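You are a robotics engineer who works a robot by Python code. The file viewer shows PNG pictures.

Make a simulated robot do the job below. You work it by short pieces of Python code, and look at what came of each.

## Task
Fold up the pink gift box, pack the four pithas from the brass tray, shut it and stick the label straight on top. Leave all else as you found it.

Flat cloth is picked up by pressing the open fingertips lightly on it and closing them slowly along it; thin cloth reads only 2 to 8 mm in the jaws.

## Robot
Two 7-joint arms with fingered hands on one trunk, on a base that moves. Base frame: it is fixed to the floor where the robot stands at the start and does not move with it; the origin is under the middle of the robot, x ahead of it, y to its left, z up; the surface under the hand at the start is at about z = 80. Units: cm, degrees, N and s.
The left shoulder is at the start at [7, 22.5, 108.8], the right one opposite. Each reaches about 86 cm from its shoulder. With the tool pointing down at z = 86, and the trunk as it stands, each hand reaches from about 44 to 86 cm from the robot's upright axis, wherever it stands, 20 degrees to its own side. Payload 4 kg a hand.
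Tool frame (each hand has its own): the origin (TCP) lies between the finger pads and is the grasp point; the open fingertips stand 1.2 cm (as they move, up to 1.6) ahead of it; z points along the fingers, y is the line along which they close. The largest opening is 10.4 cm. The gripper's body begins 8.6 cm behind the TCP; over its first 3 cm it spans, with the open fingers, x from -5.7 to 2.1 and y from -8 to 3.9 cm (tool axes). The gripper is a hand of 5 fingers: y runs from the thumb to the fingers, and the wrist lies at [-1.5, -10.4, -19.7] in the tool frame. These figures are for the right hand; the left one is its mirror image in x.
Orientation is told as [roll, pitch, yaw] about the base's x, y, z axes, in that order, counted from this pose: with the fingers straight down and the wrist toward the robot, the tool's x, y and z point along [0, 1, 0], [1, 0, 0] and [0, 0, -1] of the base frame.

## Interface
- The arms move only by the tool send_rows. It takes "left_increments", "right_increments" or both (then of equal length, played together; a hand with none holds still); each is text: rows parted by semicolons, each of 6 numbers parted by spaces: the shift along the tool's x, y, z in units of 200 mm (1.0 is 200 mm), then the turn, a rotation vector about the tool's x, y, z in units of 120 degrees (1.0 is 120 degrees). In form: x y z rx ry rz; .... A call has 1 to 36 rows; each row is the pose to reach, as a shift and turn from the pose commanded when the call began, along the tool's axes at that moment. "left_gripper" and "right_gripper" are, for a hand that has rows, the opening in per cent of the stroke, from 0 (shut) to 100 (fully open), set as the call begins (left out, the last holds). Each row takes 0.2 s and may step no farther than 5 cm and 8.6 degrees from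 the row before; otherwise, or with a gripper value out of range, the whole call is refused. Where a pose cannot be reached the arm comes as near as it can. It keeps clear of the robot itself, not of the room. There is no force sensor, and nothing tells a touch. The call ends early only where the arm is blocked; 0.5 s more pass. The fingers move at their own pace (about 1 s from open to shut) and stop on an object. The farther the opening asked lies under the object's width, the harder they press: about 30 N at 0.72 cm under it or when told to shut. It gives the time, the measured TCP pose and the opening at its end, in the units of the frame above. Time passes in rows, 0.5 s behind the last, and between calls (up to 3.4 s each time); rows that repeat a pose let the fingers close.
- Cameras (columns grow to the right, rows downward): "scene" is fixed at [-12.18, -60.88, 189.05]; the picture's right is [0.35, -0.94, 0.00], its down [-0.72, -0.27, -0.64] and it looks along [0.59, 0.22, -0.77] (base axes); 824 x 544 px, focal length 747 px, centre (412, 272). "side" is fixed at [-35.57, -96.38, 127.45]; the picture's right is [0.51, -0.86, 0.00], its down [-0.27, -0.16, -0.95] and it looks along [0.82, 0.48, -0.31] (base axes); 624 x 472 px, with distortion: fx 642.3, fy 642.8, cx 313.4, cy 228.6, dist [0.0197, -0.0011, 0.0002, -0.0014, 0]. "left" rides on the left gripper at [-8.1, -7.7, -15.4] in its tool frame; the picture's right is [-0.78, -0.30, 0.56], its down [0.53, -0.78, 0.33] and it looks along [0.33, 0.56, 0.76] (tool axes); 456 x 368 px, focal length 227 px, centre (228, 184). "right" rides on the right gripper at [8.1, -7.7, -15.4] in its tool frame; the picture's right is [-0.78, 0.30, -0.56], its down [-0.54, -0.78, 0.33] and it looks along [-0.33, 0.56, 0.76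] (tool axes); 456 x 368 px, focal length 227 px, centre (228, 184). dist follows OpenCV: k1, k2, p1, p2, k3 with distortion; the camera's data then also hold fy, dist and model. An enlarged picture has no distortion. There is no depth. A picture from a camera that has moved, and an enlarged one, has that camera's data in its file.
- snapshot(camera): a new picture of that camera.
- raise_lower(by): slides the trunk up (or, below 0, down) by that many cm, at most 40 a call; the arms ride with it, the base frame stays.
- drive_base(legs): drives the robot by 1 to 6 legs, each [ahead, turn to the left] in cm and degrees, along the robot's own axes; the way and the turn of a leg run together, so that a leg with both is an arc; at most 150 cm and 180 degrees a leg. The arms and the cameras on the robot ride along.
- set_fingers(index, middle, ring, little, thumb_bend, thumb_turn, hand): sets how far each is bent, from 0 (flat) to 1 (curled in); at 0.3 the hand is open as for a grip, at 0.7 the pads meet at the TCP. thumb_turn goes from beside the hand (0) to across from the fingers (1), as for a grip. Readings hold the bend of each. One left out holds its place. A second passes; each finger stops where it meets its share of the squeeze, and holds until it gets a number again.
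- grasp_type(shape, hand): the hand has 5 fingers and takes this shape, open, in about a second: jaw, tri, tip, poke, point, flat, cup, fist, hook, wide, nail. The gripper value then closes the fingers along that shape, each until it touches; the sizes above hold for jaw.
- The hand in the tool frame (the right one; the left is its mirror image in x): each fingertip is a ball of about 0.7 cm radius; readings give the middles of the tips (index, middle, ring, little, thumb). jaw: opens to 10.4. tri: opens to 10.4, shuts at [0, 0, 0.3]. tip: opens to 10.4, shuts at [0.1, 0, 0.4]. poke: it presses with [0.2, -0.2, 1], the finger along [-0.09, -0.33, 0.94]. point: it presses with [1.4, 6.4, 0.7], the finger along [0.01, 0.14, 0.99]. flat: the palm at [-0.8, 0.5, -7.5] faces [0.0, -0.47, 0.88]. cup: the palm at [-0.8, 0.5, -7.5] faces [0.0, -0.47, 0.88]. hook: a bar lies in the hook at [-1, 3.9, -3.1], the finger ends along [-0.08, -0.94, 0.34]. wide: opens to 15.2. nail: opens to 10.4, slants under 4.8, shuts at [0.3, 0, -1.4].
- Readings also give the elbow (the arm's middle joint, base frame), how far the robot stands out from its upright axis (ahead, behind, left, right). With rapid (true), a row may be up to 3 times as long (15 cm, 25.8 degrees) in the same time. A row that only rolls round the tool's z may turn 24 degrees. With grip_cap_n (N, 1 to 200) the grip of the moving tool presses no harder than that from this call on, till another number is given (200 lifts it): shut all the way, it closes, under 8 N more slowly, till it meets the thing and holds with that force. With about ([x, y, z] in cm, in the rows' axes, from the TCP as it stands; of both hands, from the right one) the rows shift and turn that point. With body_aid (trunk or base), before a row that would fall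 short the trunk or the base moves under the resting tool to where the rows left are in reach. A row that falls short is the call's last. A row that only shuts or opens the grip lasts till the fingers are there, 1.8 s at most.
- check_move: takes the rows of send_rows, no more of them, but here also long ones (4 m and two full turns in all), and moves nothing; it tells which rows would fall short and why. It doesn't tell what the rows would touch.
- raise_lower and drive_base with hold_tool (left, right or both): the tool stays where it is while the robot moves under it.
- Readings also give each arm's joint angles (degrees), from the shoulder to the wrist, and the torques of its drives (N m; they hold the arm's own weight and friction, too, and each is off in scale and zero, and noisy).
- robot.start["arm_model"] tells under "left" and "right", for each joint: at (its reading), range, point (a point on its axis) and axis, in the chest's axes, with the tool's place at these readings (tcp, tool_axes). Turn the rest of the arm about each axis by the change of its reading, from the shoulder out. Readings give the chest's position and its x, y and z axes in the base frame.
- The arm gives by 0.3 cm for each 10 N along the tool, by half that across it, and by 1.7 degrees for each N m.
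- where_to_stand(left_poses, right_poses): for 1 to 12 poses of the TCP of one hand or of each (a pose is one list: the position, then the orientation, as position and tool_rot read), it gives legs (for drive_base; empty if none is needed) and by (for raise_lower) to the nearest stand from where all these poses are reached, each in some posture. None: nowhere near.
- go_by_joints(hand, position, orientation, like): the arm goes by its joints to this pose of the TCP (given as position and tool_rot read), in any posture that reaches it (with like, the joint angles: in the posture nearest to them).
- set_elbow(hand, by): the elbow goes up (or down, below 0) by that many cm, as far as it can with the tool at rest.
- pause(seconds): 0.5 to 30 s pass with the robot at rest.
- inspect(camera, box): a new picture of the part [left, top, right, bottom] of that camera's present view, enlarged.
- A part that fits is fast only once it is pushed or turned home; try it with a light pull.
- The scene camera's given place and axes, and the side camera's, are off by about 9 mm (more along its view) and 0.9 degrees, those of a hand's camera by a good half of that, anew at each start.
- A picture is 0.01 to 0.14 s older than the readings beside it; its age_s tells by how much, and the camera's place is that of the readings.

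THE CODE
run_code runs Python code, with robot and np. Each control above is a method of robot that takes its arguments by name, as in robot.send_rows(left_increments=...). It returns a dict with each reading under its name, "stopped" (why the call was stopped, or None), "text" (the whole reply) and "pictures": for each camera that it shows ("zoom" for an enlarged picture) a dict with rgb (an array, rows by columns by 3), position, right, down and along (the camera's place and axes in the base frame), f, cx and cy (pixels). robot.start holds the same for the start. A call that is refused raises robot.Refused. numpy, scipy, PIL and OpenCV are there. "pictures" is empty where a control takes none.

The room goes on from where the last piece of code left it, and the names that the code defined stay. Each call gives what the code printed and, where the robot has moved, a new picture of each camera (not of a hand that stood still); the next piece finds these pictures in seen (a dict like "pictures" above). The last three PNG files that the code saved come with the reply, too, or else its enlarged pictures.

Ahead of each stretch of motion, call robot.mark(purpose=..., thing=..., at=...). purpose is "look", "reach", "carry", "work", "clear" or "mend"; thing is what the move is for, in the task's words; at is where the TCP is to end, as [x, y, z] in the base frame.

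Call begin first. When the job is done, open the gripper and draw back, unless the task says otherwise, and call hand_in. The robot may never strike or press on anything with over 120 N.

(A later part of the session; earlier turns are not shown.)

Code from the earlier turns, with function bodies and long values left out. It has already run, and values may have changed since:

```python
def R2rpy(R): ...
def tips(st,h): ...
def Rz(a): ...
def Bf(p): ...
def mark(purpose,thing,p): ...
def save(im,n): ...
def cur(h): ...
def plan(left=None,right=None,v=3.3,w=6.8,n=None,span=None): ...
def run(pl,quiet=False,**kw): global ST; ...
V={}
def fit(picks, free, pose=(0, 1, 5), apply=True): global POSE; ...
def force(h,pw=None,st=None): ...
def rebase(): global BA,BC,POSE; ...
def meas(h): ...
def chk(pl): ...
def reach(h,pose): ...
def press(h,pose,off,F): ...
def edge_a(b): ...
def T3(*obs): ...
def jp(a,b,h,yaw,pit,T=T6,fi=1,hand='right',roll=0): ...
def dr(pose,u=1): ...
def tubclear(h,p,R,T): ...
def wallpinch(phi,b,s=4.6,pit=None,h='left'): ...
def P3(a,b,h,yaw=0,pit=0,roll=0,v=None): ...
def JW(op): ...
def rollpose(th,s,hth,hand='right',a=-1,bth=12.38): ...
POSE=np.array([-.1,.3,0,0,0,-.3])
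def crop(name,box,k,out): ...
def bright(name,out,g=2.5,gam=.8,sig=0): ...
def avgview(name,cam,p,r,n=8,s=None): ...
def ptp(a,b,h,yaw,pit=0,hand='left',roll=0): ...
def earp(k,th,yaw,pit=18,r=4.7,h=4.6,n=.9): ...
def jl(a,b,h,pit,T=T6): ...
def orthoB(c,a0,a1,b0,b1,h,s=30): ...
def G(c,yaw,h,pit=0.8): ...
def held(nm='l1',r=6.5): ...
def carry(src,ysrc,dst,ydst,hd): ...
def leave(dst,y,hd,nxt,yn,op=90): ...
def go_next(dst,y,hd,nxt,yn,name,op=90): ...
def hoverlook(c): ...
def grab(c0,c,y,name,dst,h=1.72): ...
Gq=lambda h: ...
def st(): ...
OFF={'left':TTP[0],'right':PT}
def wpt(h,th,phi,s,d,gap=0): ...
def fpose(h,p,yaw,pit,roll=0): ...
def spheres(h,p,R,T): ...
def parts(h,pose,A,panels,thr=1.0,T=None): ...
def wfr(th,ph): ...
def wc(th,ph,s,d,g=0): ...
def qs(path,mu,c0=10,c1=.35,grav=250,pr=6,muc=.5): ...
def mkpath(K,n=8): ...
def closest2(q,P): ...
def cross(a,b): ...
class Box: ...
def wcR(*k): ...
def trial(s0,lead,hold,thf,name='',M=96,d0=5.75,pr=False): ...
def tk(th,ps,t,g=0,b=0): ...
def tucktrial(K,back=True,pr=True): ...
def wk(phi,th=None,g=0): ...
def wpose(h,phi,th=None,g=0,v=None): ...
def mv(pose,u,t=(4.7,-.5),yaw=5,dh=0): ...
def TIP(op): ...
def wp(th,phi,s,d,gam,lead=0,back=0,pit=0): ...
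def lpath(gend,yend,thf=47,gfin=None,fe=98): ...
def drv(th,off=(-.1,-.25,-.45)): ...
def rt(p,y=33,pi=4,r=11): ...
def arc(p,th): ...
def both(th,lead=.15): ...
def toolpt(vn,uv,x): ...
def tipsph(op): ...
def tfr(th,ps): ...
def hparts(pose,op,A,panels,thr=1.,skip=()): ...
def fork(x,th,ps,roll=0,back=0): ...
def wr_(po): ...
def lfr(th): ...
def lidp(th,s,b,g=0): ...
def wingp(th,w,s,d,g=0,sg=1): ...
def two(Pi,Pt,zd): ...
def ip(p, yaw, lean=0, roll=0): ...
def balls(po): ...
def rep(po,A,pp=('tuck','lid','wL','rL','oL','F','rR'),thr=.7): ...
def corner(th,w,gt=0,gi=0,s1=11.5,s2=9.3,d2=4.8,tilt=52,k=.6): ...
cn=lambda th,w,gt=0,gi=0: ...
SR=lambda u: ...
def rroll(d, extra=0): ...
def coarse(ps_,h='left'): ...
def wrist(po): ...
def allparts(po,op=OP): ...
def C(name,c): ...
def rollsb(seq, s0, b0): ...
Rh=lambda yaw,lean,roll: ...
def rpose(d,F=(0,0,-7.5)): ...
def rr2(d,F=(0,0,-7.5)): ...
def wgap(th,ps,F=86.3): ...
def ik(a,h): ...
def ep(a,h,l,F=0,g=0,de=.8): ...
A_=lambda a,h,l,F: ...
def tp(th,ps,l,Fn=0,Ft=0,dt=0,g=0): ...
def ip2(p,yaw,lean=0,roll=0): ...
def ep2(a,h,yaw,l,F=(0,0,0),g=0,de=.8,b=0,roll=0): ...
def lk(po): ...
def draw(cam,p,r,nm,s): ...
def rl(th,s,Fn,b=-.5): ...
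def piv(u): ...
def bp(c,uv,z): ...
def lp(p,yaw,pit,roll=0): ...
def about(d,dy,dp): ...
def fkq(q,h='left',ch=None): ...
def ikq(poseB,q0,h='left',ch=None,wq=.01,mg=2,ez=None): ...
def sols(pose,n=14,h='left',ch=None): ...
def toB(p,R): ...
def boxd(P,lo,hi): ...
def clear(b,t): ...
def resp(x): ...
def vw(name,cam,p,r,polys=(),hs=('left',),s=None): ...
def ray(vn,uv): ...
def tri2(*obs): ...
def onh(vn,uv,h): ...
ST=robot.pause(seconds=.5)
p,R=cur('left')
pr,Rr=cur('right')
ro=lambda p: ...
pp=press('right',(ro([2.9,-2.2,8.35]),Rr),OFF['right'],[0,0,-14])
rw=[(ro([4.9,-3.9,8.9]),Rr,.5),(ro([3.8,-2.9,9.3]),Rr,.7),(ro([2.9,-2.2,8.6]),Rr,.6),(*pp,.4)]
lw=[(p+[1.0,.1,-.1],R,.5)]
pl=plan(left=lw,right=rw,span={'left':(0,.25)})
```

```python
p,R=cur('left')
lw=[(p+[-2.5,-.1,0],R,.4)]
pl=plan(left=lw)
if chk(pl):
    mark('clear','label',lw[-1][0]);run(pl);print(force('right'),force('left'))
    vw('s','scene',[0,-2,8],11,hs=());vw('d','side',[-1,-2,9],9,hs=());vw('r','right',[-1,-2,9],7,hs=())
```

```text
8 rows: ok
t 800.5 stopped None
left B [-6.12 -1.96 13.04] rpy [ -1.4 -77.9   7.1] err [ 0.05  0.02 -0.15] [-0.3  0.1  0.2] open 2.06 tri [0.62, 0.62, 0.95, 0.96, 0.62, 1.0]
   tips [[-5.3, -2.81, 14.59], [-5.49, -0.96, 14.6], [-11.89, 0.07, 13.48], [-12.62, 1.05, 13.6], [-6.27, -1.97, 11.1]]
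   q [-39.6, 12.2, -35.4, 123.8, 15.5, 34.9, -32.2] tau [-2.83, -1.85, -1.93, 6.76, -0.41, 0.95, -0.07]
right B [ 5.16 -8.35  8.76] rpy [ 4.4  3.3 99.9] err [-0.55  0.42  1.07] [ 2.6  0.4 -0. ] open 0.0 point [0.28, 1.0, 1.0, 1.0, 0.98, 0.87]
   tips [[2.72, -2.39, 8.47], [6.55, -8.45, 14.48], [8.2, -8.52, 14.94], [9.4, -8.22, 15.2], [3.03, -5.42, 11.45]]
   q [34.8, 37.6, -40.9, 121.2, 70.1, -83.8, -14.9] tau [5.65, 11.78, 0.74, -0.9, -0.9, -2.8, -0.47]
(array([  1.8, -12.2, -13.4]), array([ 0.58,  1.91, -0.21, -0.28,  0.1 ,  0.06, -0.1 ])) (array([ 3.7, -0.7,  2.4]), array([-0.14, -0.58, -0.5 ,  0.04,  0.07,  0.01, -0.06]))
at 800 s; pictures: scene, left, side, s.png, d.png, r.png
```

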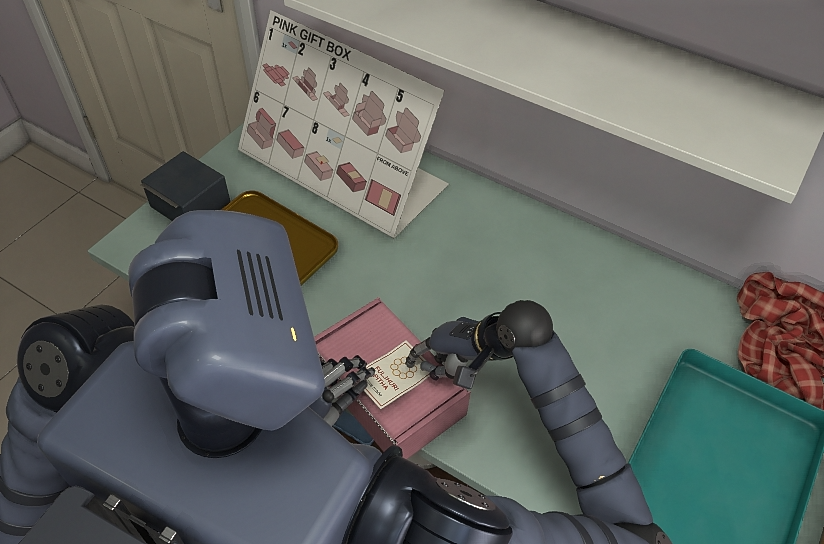

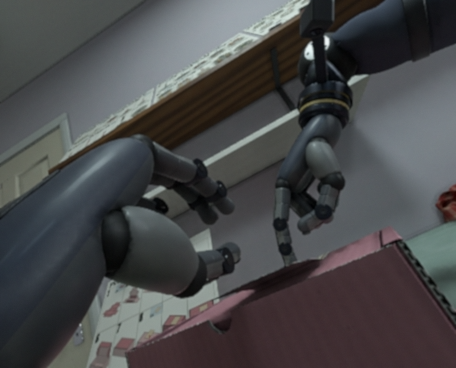

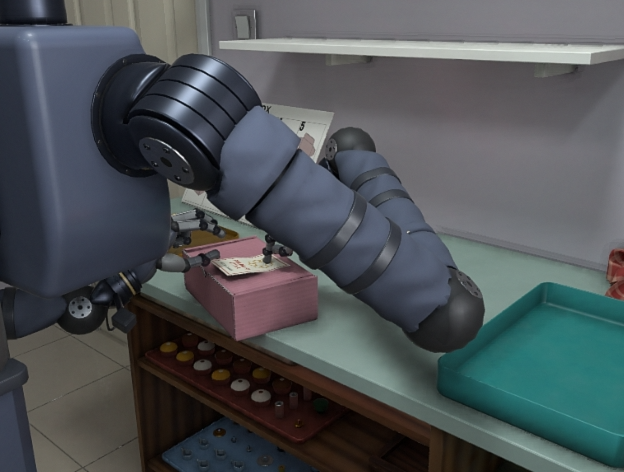

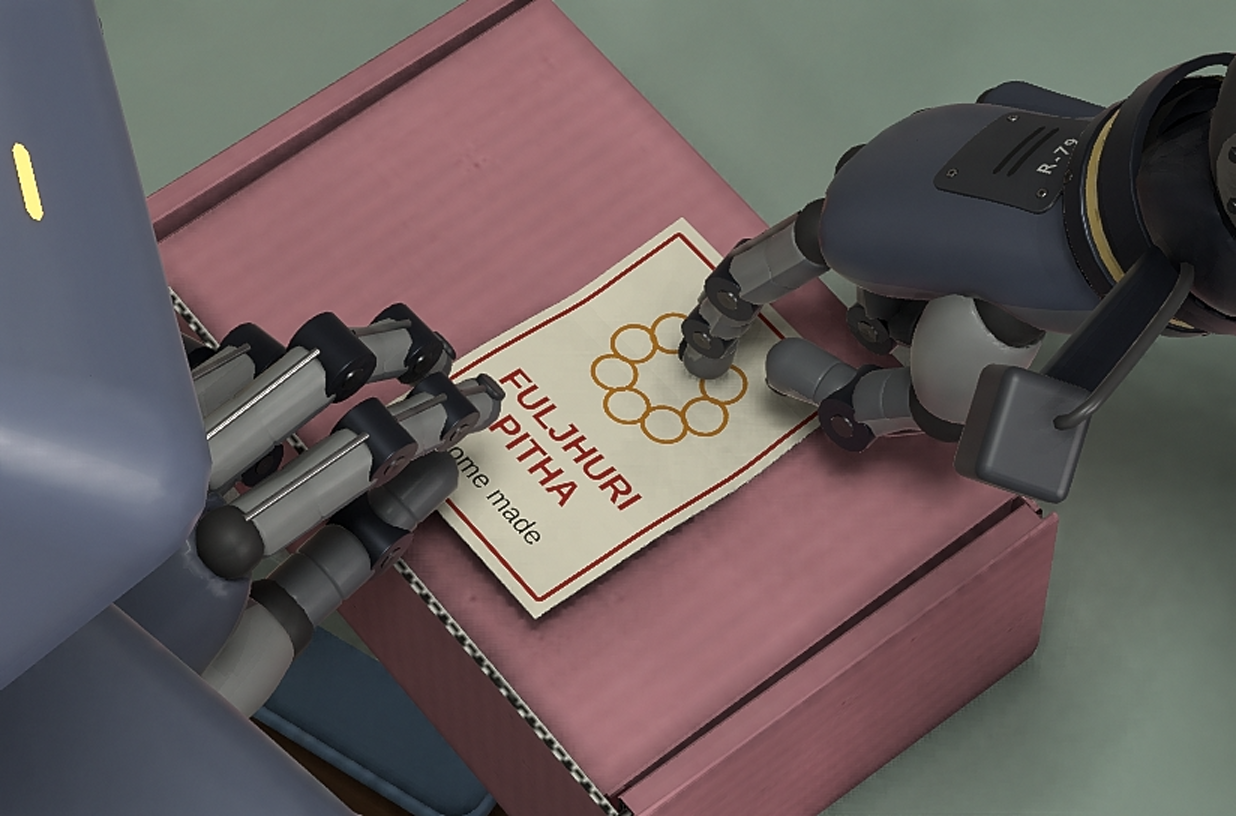

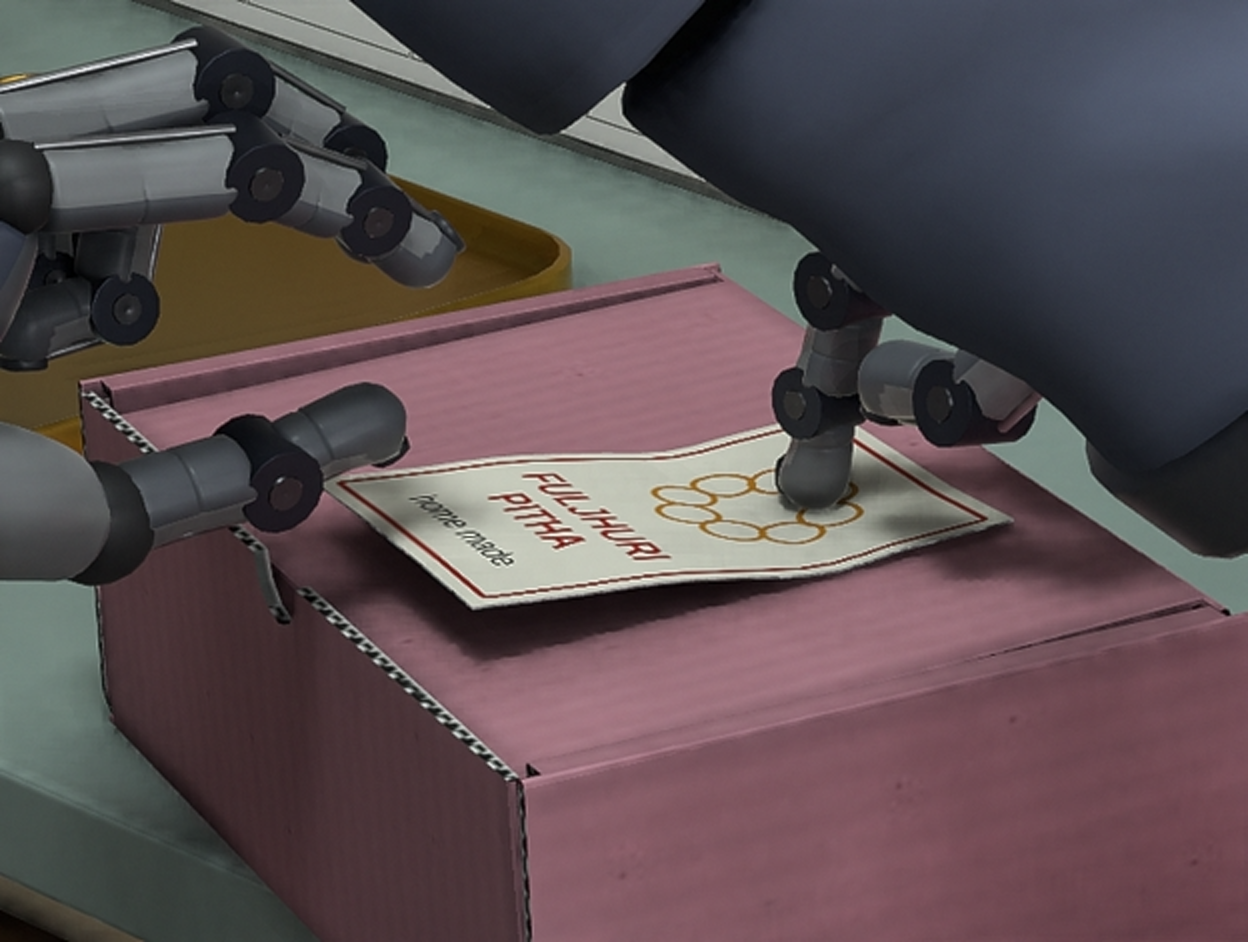

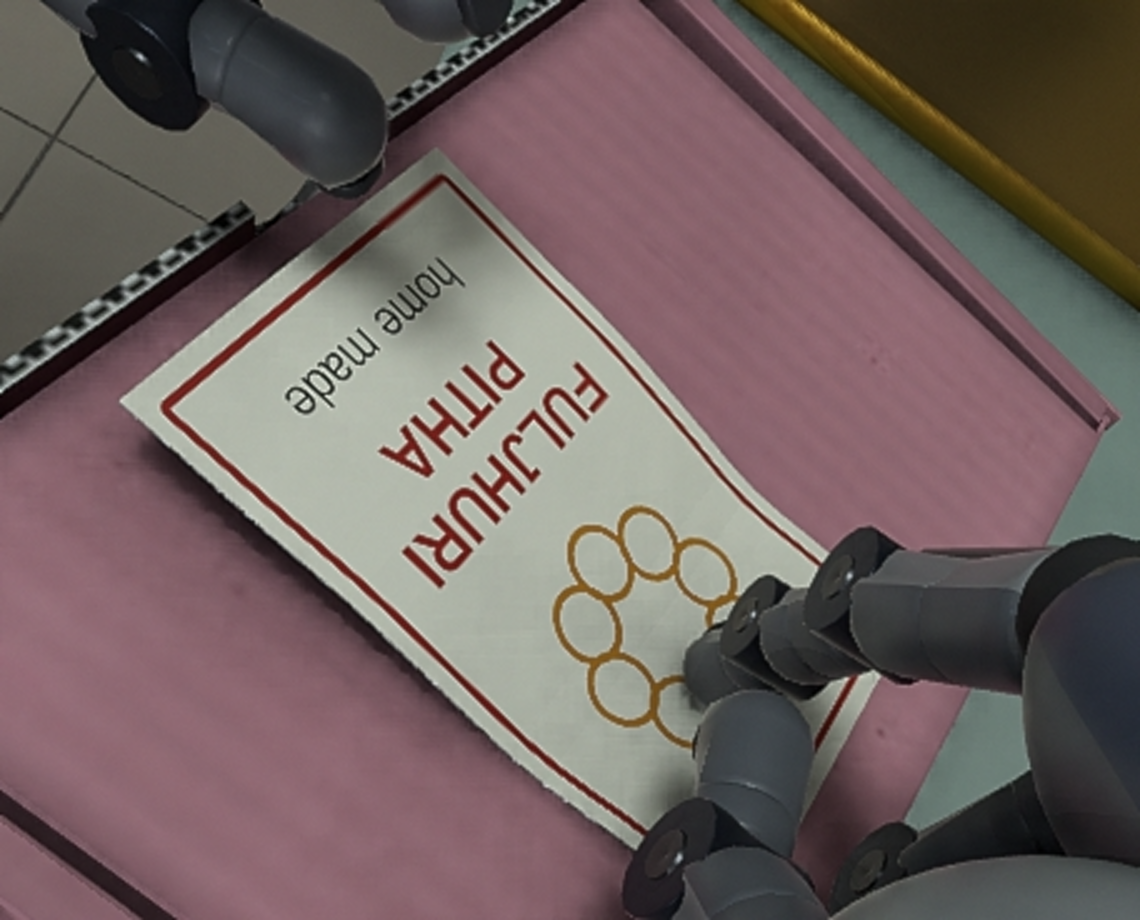

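```python
def pushsim(b0,dirs,L,c=7.2):
    x=np.zeros(2);th=0;r0=np.array([-7.2,b0]);v=np.array([np.cos(np.radians(dirs)),np.sin(np.radians(dirs))])
    for i in range(int(L/.05)):
        r=Rz(np.degrees(th))[:2,:2]@r0;w=(r[0]*v[1]-r[1]*v[0])/(c*c+r@r);x+=(v-w*np.array([-r[1],r[0]]))*.05;th+=w*.05
    return x.round(1),round(np.degrees(th),1)
for b0 in (-3,-4,-5): print(b0,[pushsim(b0,d,10) for d in (8,12,17)])
print(ST['robot x, y, heading'],ST['chest position'],ST['left_elbow'],ST['right_elbow'])
lw=[lp([-8.6,-2.6,12.3],7,77),lp([-9.6,-3.6,8.5],5,74),lp([-9,-4.3,5],3,72),lp([-3,-3.1,5],10,72),lp([2,-2,5],17,72)]
print([reach('left',w) for w in lw]);coarse(lw)
```

```text
-3 [(array([9. , 3.1]), np.float64(14.1)), (array([9.1, 3.3]), np.float64(10.4)), (array([9.2, 3.6]), np.float64(5.6))]
-4 [(array([8.2, 3.6]), np.float64(19.5)), (array([8.4, 3.9]), np.float64(16.1)), (array([8.6, 4.3]), np.float64(11.7))]
-5 [(array([7.3, 3.9]), np.float64(23.6)), (array([7.6, 4.3]), np.float64(20.6)), (array([7.8, 4.8]), np.float64(16.5))]
[7.18, -32.26, -6.0] [7.1, -32.35, 117.61] [-2.5, -2.86, 91.68] [26.44, -76.2, 96.52]
[33.6, 36.0, 38.6, 40.4, 42.9]
every row is in reach
left
at 800 s; pictures: scene, side
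```

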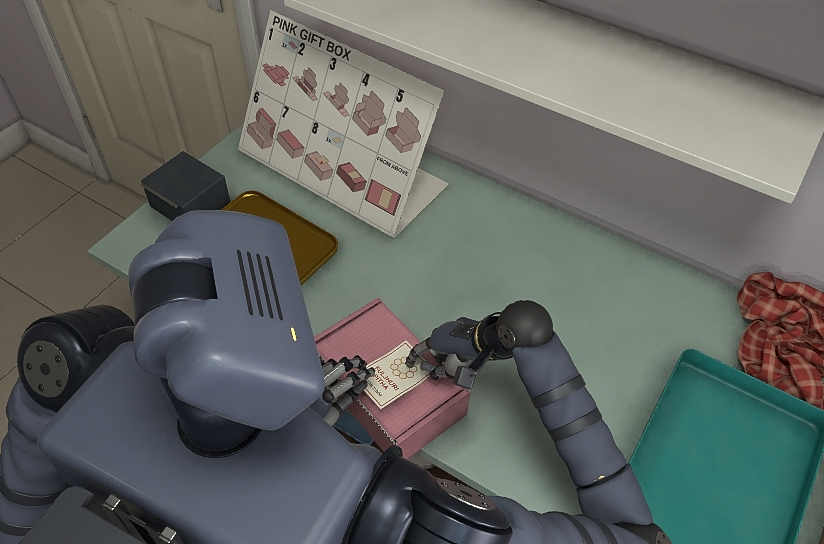

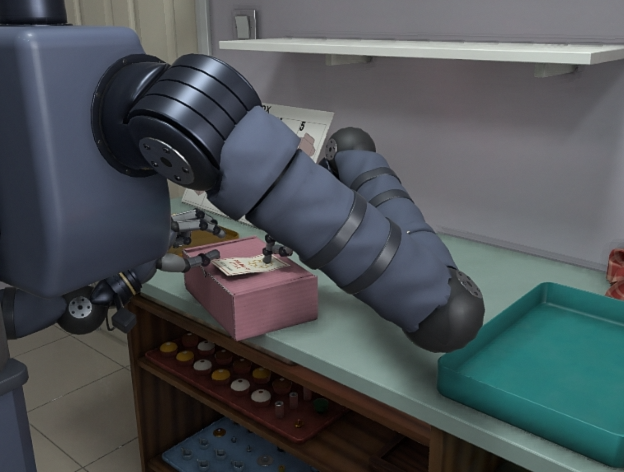

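```python
pr,Rp=cur('right')
d12=Rz(12)@[1,0,0];c0=np.array([-8.25,-4.25,4.8])
lw=[(*lp([-8.7,-2.6,12.4],7,77),1.6),(*lp([-9.7,-3.8,8.8],5,74),2.),(*lp(c0+[-.9,-.1,.2],3,72),1.8),(*lp(c0+d12*1,4,72),1.),(*lp(c0+d12*5,10,72),1.2),(*lp(c0+d12*10,17,72),1.1)]
rw=[(ro([2.9,-2.2,8.5]),Rr,.45),(ro([3.0,-2.1,10.5]),Rr,1.),(ro([5,-1,12.2]),Rr,1.),(ro([8.5,1.5,12.2]),Rr,.6)]
pl=plan(left=lw,right=rw)
for i in range(0,len(pl['left']),2): print(pl['left'][i][0].round(1),(pl['right'][i][0]+pl['right'][i][1]@OFF['right']).round(1))
if chk(pl):
    mark('mend','pink gift box',lw[-1][0]);run(pl,left_gripper=6)
    vw('s','scene',[8,3,6],17,hs=());vw('d','side',[6,3,6],14,hs=());vw('r','right',[7,2,8],13,hs=())
```

```text
[-7.2 -2.1 13.1] [ 3.1 -2.7  7.3]
[-9.5 -3.  11.7] [ 2.9 -2.3  8.2]
[-10.   -4.    7.6] [ 3.  -2.1  9.9]
[-9.2 -4.3  5. ] [ 3.7 -1.7 11.5]
[-7.1 -4.   4.9] [ 5.1 -0.9 12.2]
[-4.7 -3.5  4.9] [ 6.2 -0.2 12.2]
[-2.5 -3.   4.9] [ 7.1  0.4 12.2]
[-0.4 -2.6  4.9] [ 8.   1.  12.2]
[ 1.2 -2.3  4.9] [ 8.5  1.5 12.2]
17 rows: ok
t 804.8 stopped None
left B [ 1.43 -2.16  4.9 ] rpy [ -0.7 -72.3  17.5] err [ 0.22  0.11 -0.  ] [-0.1 -0.4 -0.2] open 0.72 tri [0.68, 0.68, 0.95, 0.96, 0.68, 1.0]
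   tips [[2.43, -2.78, 5.74], [1.8, -1.13, 5.76], [-4.65, -1.35, 5.95], [-5.44, -0.43, 6.07], [1.39, -2.19, 3.75]]
   q [-30.2, -3.3, -33.9, 103.1, 21.2, 39.1, -42.1] tau [-1.52, -3.96, -2.44, 6.97, -0.45, 0.84, 0.02]
right B [10.82 -4.54 12.57] rpy [  5.2   3.7 100. ] err [-0.17 -0.08  0.13] [-0.1 -0.   0. ] open 0.0 point [0.29, 1.0, 1.0, 1.0, 0.98, 0.87]
   tips [[8.33, 1.28, 12.28], [12.27, -4.58, 18.27], [13.93, -4.65, 18.71], [15.13, -4.35, 18.95], [8.72, -1.58, 15.26]]
   q [46.5, 30.3, -41.3, 107.7, 74.2, -89.1, -17.5] tau [13.09, 3.67, 4.81, 1.78, 0.39, 0.72, -0.13]
at 805 s; pictures: scene, right, left, side, s.png, d.png, r.png
```

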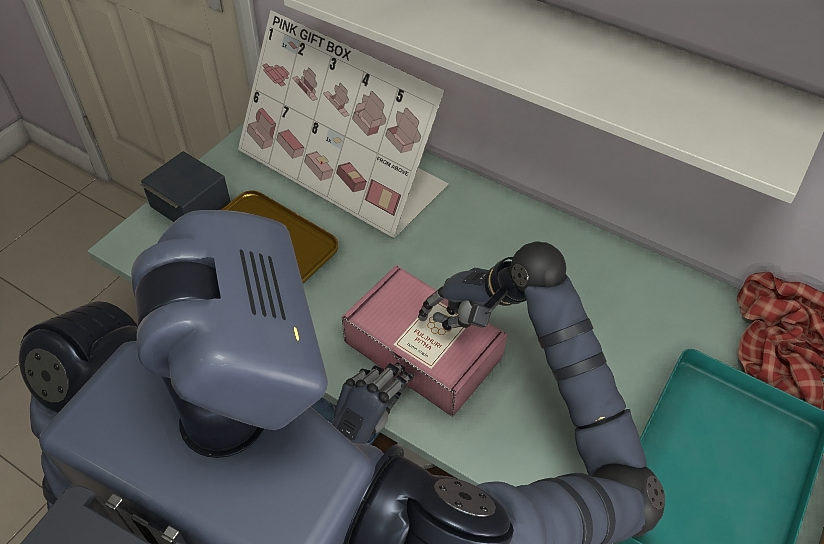

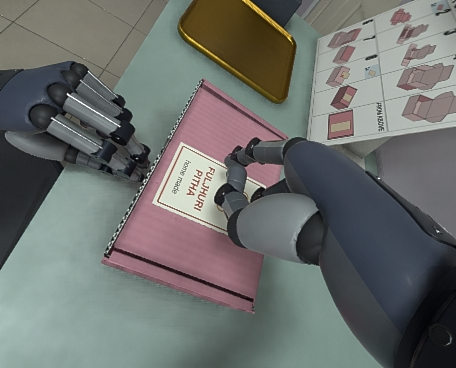

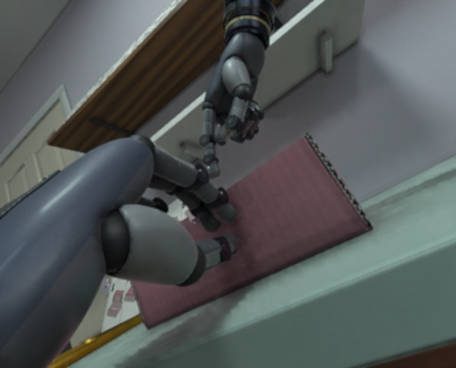

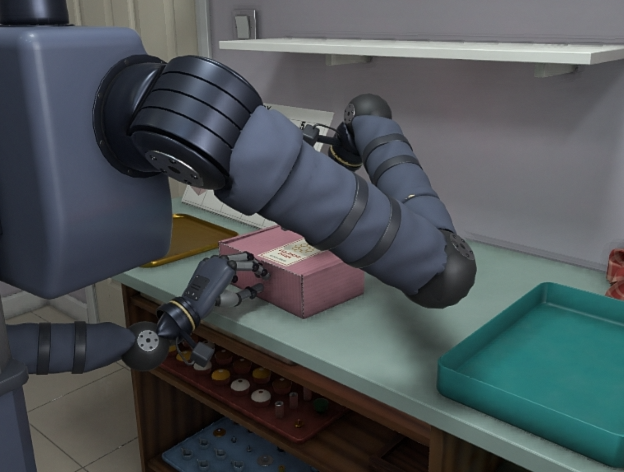

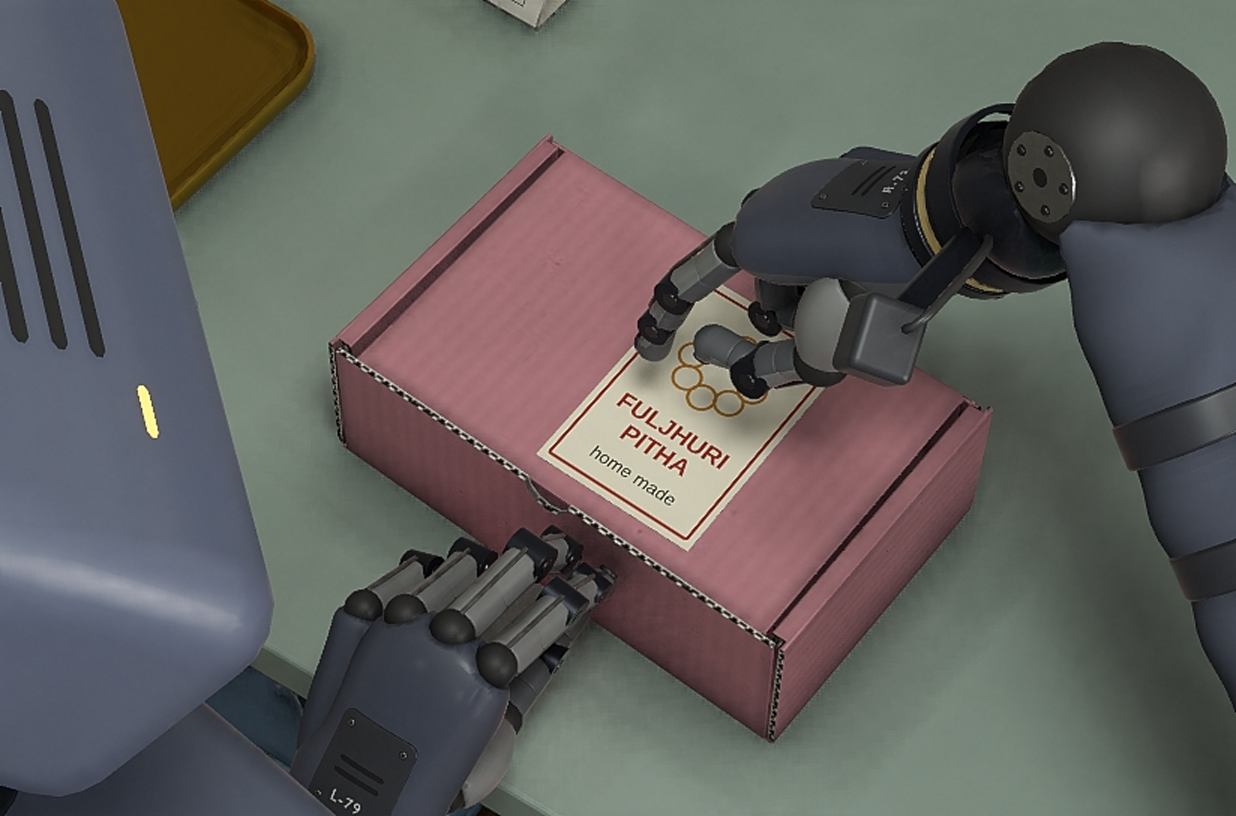

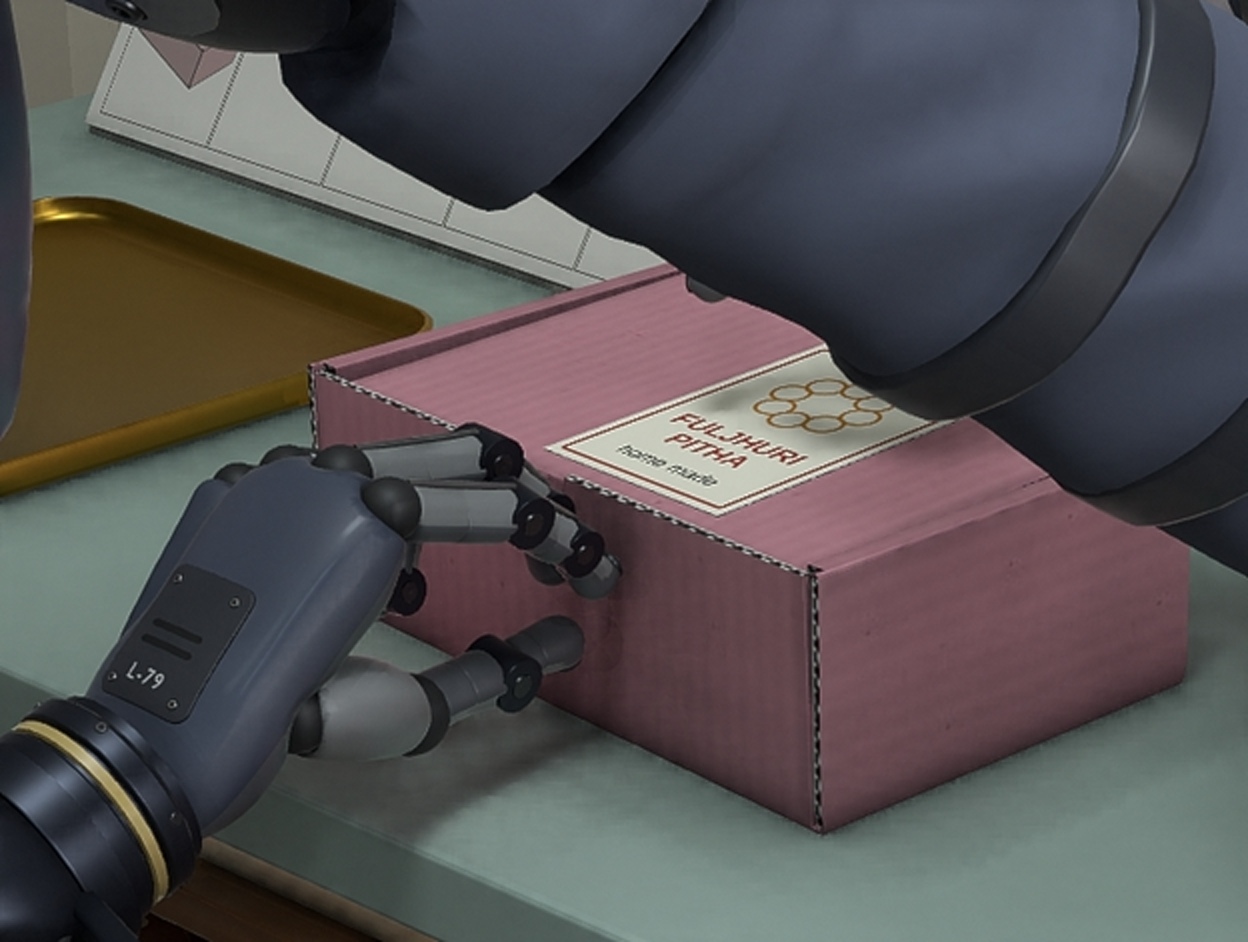

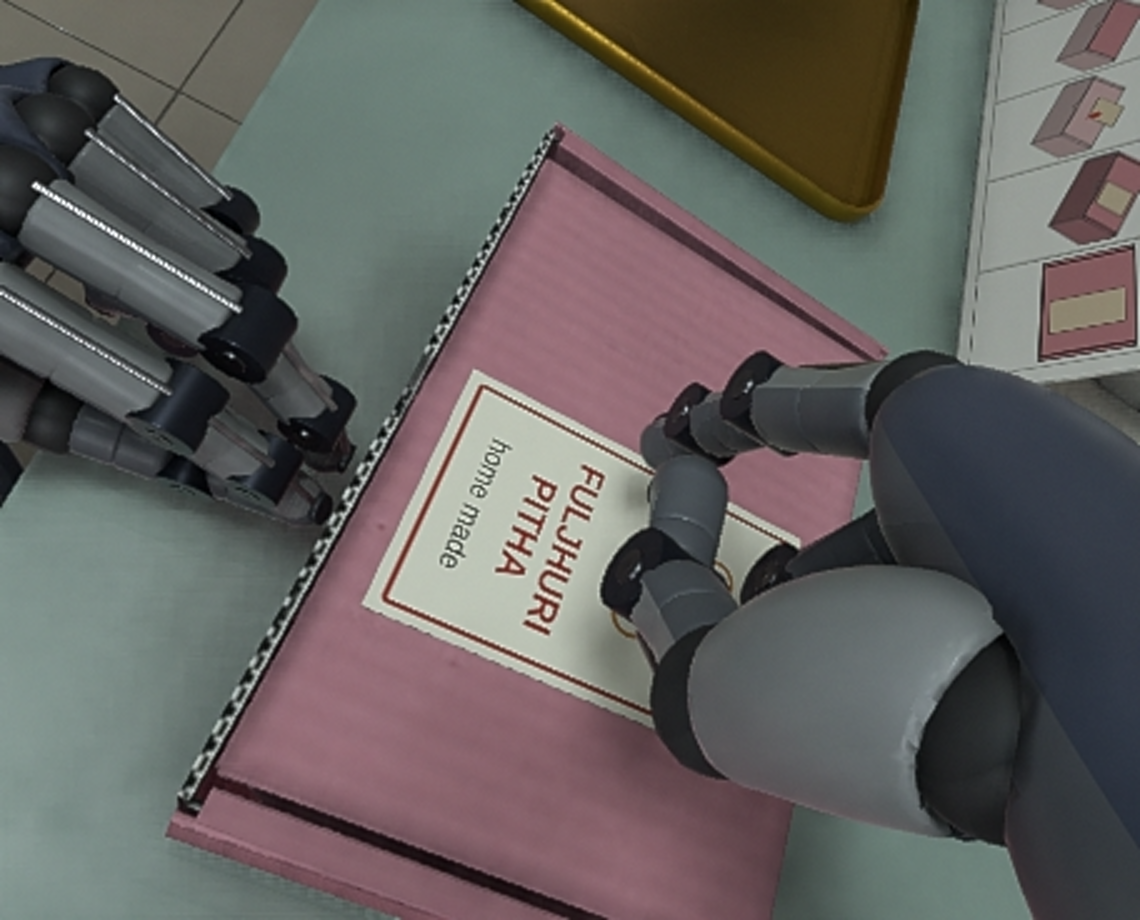

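```python
POSE[0]=8.5;POSE[1]=3.5;POSE[5]=15
fit([('s','oR',(7.2,-19.17,.15),(991,408)),('s','oL',(7.2,19.17,.15),(549,135)),('s','base',(7.18,-11.6,0),(972,508)),('s','base',(-7.18,-11.6,0),(772,742)),('s','oL',(-7.2,19.17,.15),(329,344)),
('d','base',(-7.18,-11.6,0),(822,834)),('d','base',(7.18,-11.6,0),(1186,680)),('d','oL',(-7.2,19.17,.15),(309,366)),('r','oL',(7.2,19.17,.15),(888,354)),('r','oL',(-7.2,19.17,.15),(558,123)),('r','oR',(-7.2,-19.17,.15),(166,834))],[])
rebase()
print('NR',tri2(('s',(689,550)),('d',(718,517)),('r',(361,604))),'NL',tri2(('s',(537,454)),('d',(545,449)),('r',(474,369))))
print('edge',onh('s',(265,648),0),onh('s',(540,812),0))
print(Bf(tips(ST,'left'))[[0,1,4]].round(2),R2rpy(meas('left')[1]),Bf(tips(ST,'right')[0]),R2rpy(meas('right')[1]))
save(orthoB(V['s'][0],-9,9,-13,13,7.7,45),'os')
```

```text
pose [ 9.52  2.41  0.    0.    0.   13.01] {} res [0.19 0.12 0.14 0.14 0.23 0.15 0.17 0.14 0.15 0.1  0.68]
box [ 54.75 -37.92  79.79] -16.8
NR (array([-5.83979604, -5.97250676,  7.47831574]), [0.1, 0.05, 0.06]) NL (array([-5.99885057,  1.6175872 ,  7.48071409]), [0.07, 0.02, 0.05])
edge [-1.66438666e+01  7.66136179e+00  4.60014093e-03] [-1.53832287e+01 -6.00327697e+00  4.60014093e-03]
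[[-8.08 -3.46  5.74]
 [-8.32 -1.7   5.76]
 [-8.95 -2.64  3.75]] [ -0.7        -72.3          4.49806663] [-1.41751972 -0.82781618 12.27686042] [ 5.2         3.7        86.99806663]
at 805 s; pictures: os.png
```

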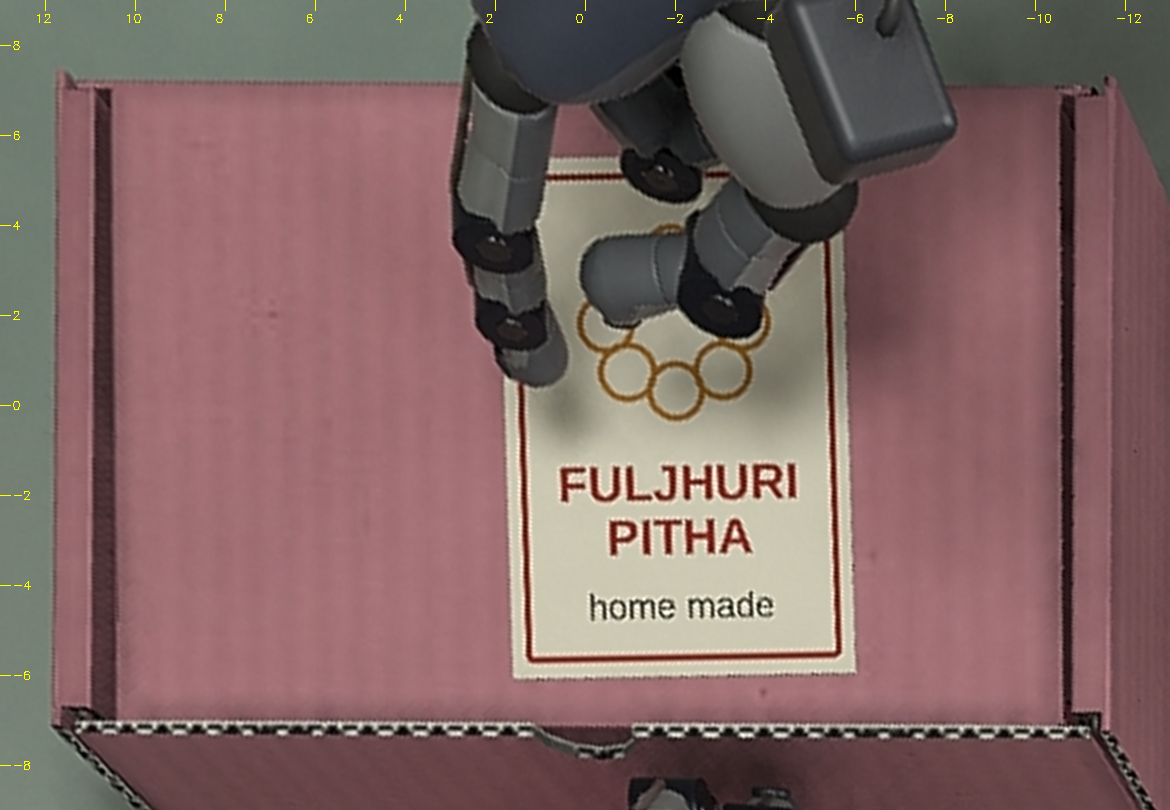

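```python
pr,Rr=cur('right');ro=lambda p:np.array(p,float)-Rr@OFF['right']
rw=[(ro([3.2,-.6,9.8]),Rr,2.),(ro([4.2,-.6,8.1]),Rr,.8),(ro([1,-.6,7.9]),Rr,.7),(ro([-5.0,-.7,7.62]),Rr,.7)]
pl=plan(right=rw)
if chk(pl):
    mark('work','label',rw[-1][0]);run(pl);print(force('right'),force('left'))
    vw('s','scene',[0,-1,7],13,hs=());vw('d','side',[-1,-2,7],10,hs=())
```

```text
20 rows: ok
t 809.1 stopped None
left B [-9.08 -2.53  4.93] rpy [ -0.7 -72.3   4.5] err [0.07 0.15 0.03] [-0.2 -0.3 -0.2] open 0.72 tri [0.68, 0.68, 0.95, 0.96, 0.68, 1.0]
   tips [[-8.24, -3.36, 5.77], [-8.49, -1.61, 5.79], [-14.82, -0.38, 5.98], [-15.39, 0.7, 6.1], [-9.12, -2.55, 3.78]]
   q [-30.3, -3.2, -33.9, 103.2, 21.2, 39.1, -42.0] tau [-1.18, -4.33, -2.57, 6.58, -0.47, 0.8, -0.03]
right B [-3.85 -6.87  8.39] rpy [ 4.9  2.7 86.6] err [0.07 0.2  0.53] [ 0.9 -0.3 -0.4] open 9.58 point [0.29, 1.0, 1.0, 1.0, 0.98, 0.87]
   tips [[-4.92, -0.62, 8.2], [-2.48, -7.34, 14.09], [-0.89, -7.79, 14.53], [0.35, -7.79, 14.78], [-5.23, -3.55, 11.13]]
   q [38.5, 32.8, -43.0, 113.9, 69.6, -83.6, -16.4] tau [8.1, 5.59, 1.78, 1.47, 0.38, -0.62, -0.28]
(array([-2.9, -2.8, -7.4]), array([ 0.15,  1.4 , -0.  , -0.45,  0.16,  0.05, -0.2 ])) (array([ 2.4, -0.6,  1.5]), array([-0.44, -0.13, -0.41,  0.43,  0.15, -0.02,  0.  ]))
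at 809 s; pictures: scene, right, side, s.png, d.png
```

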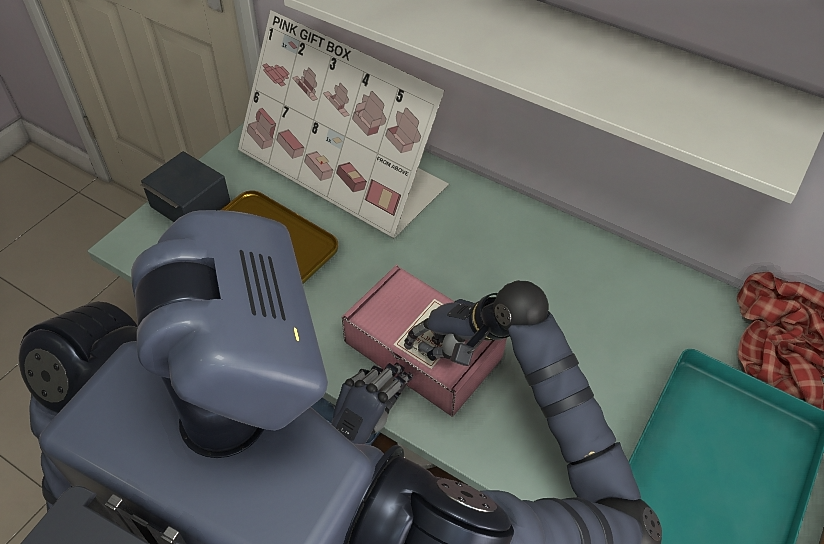

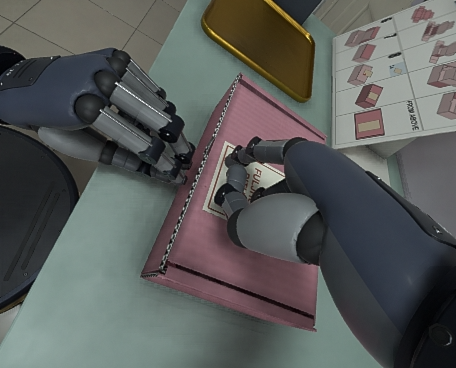

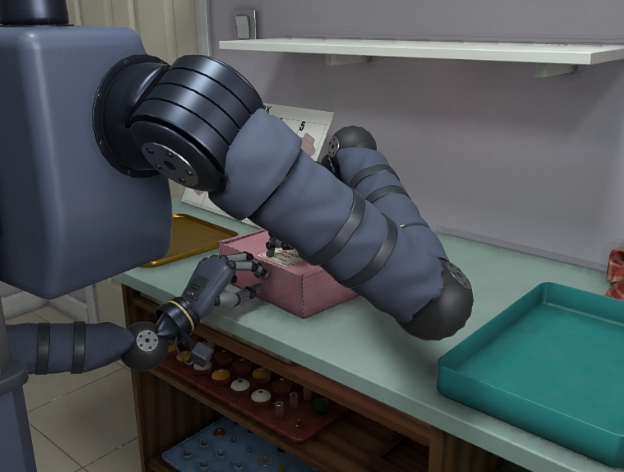

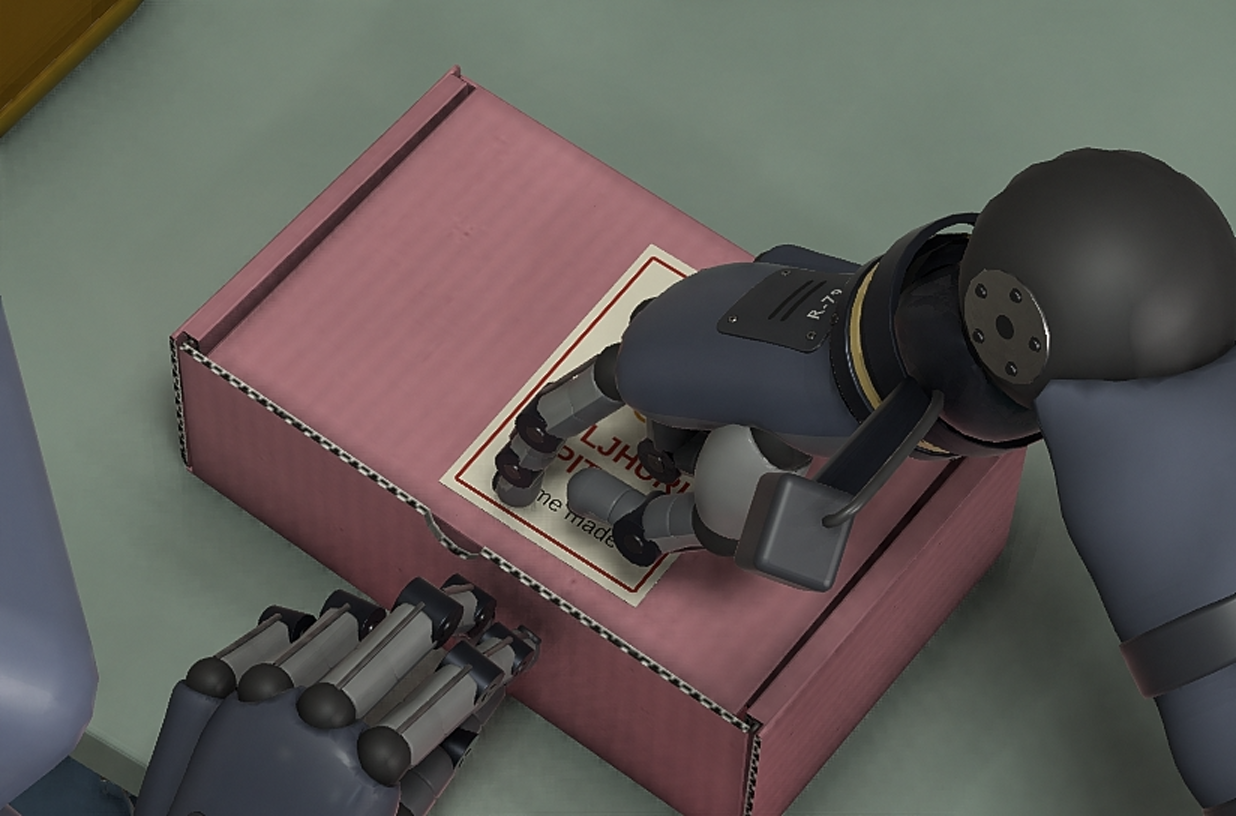

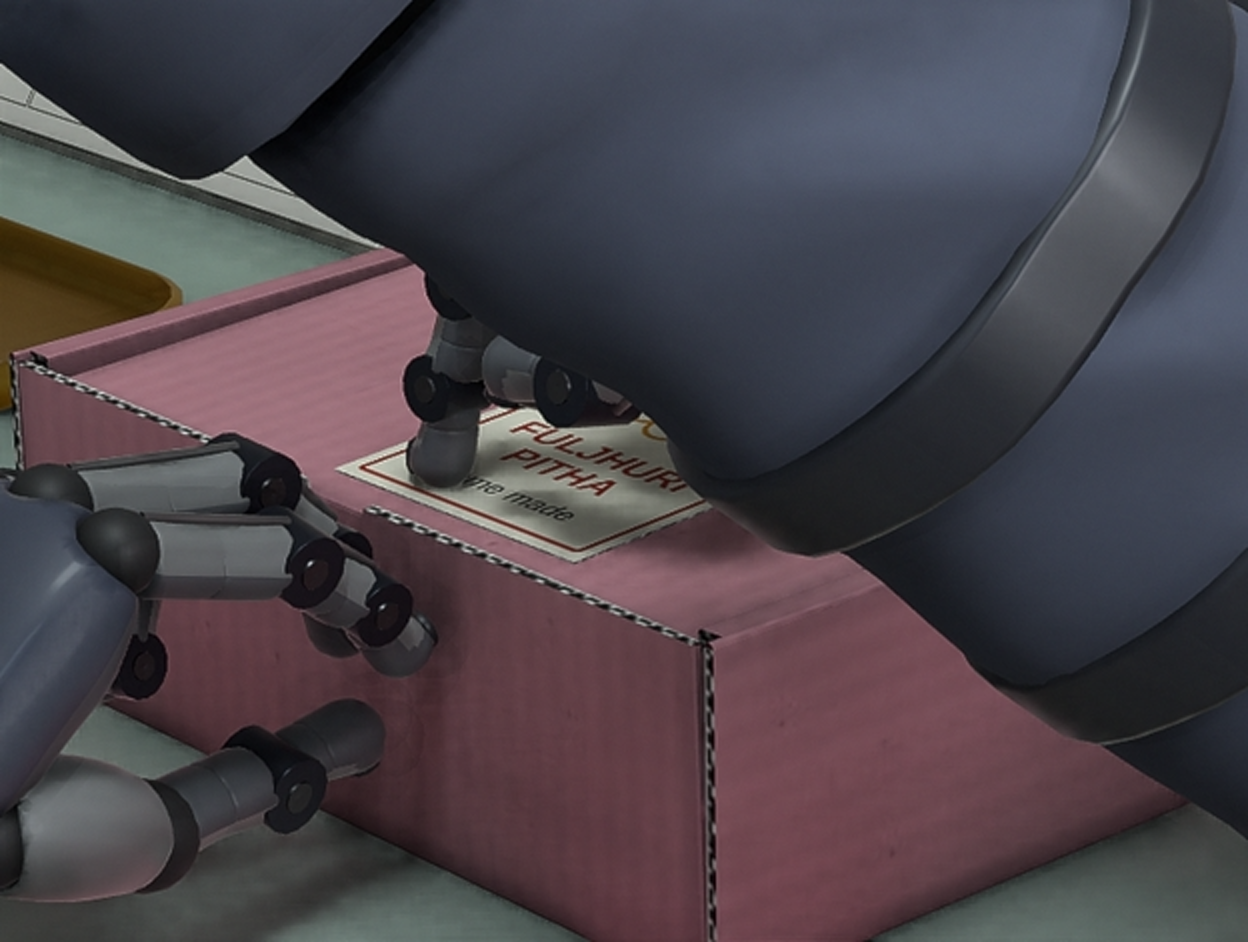

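```python
rw=[(ro([-4.7,-1,8.9]),Rr,.8),(ro([0,-2.6,10.2]),Rr,2.2),(ro([3.6,-3.9,9.2]),Rr,1.8),(ro([4.2,-4.0,8.05]),Rr,.7),(ro([1,-4.0,7.88]),Rr,.7),(ro([-4.9,-4.1,7.62]),Rr,.7)]
pl=plan(right=rw)
rc=[(ro([-4.8,-4.2,9.5]),Rr,1.),(ro([-1,-9,14]),Rr,2.6),(ro([5,-17,17]),Rr,3.)]
p,R=cur('left')
lc=[(p+[-2,0,.3],R,1.4),(*lp([-14,4,10],0,68),2.6),(*lp([-15,17,14],-6,62),3.)]
print([reach('left',w) for w in lc],[reach('right',w) for w in rc]);coarse([w[:2] for w in lc]);coarse([w[:2] for w in rw+rc],'right')
if chk(pl):
    mark('work','label',rw[-1][0]);run(pl,quiet=True);print(force('right'),Bf(tips(ST,'right')[0]))
    pl=plan(left=lc,right=rc)
    if chk(pl):
        mark('clear','pink gift box',rc[-1][0]);run(pl,left_gripper=60,grip_cap_n=200)
    vw('s','scene',[0,0,7],13,hs=());vw('d','side',[0,0,5],12,hs=());vw('r','right',[0,0,7],13,hs=())
```

```text
[42.0, 32.4, 25.3] [37.3, 39.4, 45.1]
every row is in reach
left 
every row is in reach
right 
23 rows: ok
(array([-3.3, -3.1, -8.1]), array([-0.06,  1.01,  0.03, -0.36,  0.19,  0.04, -0.3 ])) [-4.49192234 -3.8702044   8.14064663]
11 rows: ok
t 816.9 stopped None
left B [-15.08  17.23  14.06] rpy [ -0.3 -62.1  -5.9] err [ 0.22  0.19 -0.1 ] [-0.2 -0.1 -0.2] open 6.29 tri [0.46, 0.46, 0.95, 0.96, 0.46, 1.0]
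   tips [[-12.96, 16.12, 17.29], [-12.93, 17.97, 17.13], [-20.09, 20.32, 16.09], [-20.44, 21.47, 16.29], [-16.65, 17.34, 10.35]]
   q [-48.6, 29.5, -1.4, 140.3, 45.8, 12.9, -28.0] tau [-2.58, 2.02, 1.59, 7.28, -0.14, 0.91, -0.03]
right B [  5.82 -23.31  17.4 ] rpy [ 5.2  3.6 87.1] err [-0.25  0.05  0.16] [0.  0.  0.1] open 9.58 point [0.29, 1.0, 1.0, 1.0, 0.98, 0.87]
   tips [[4.76, -16.99, 17.17], [7.23, -23.69, 23.1], [8.83, -24.12, 23.54], [10.07, -24.1, 23.78], [4.44, -19.96, 20.1]]
   q [47.5, 47.3, -28.4, 98.5, 90.6, -96.5, -36.8] tau [12.54, 8.97, 5.38, 1.48, 0.51, 0.64, -0.16]
at 817 s; pictures: scene, right, left, side, s.png, d.png, r.png
```

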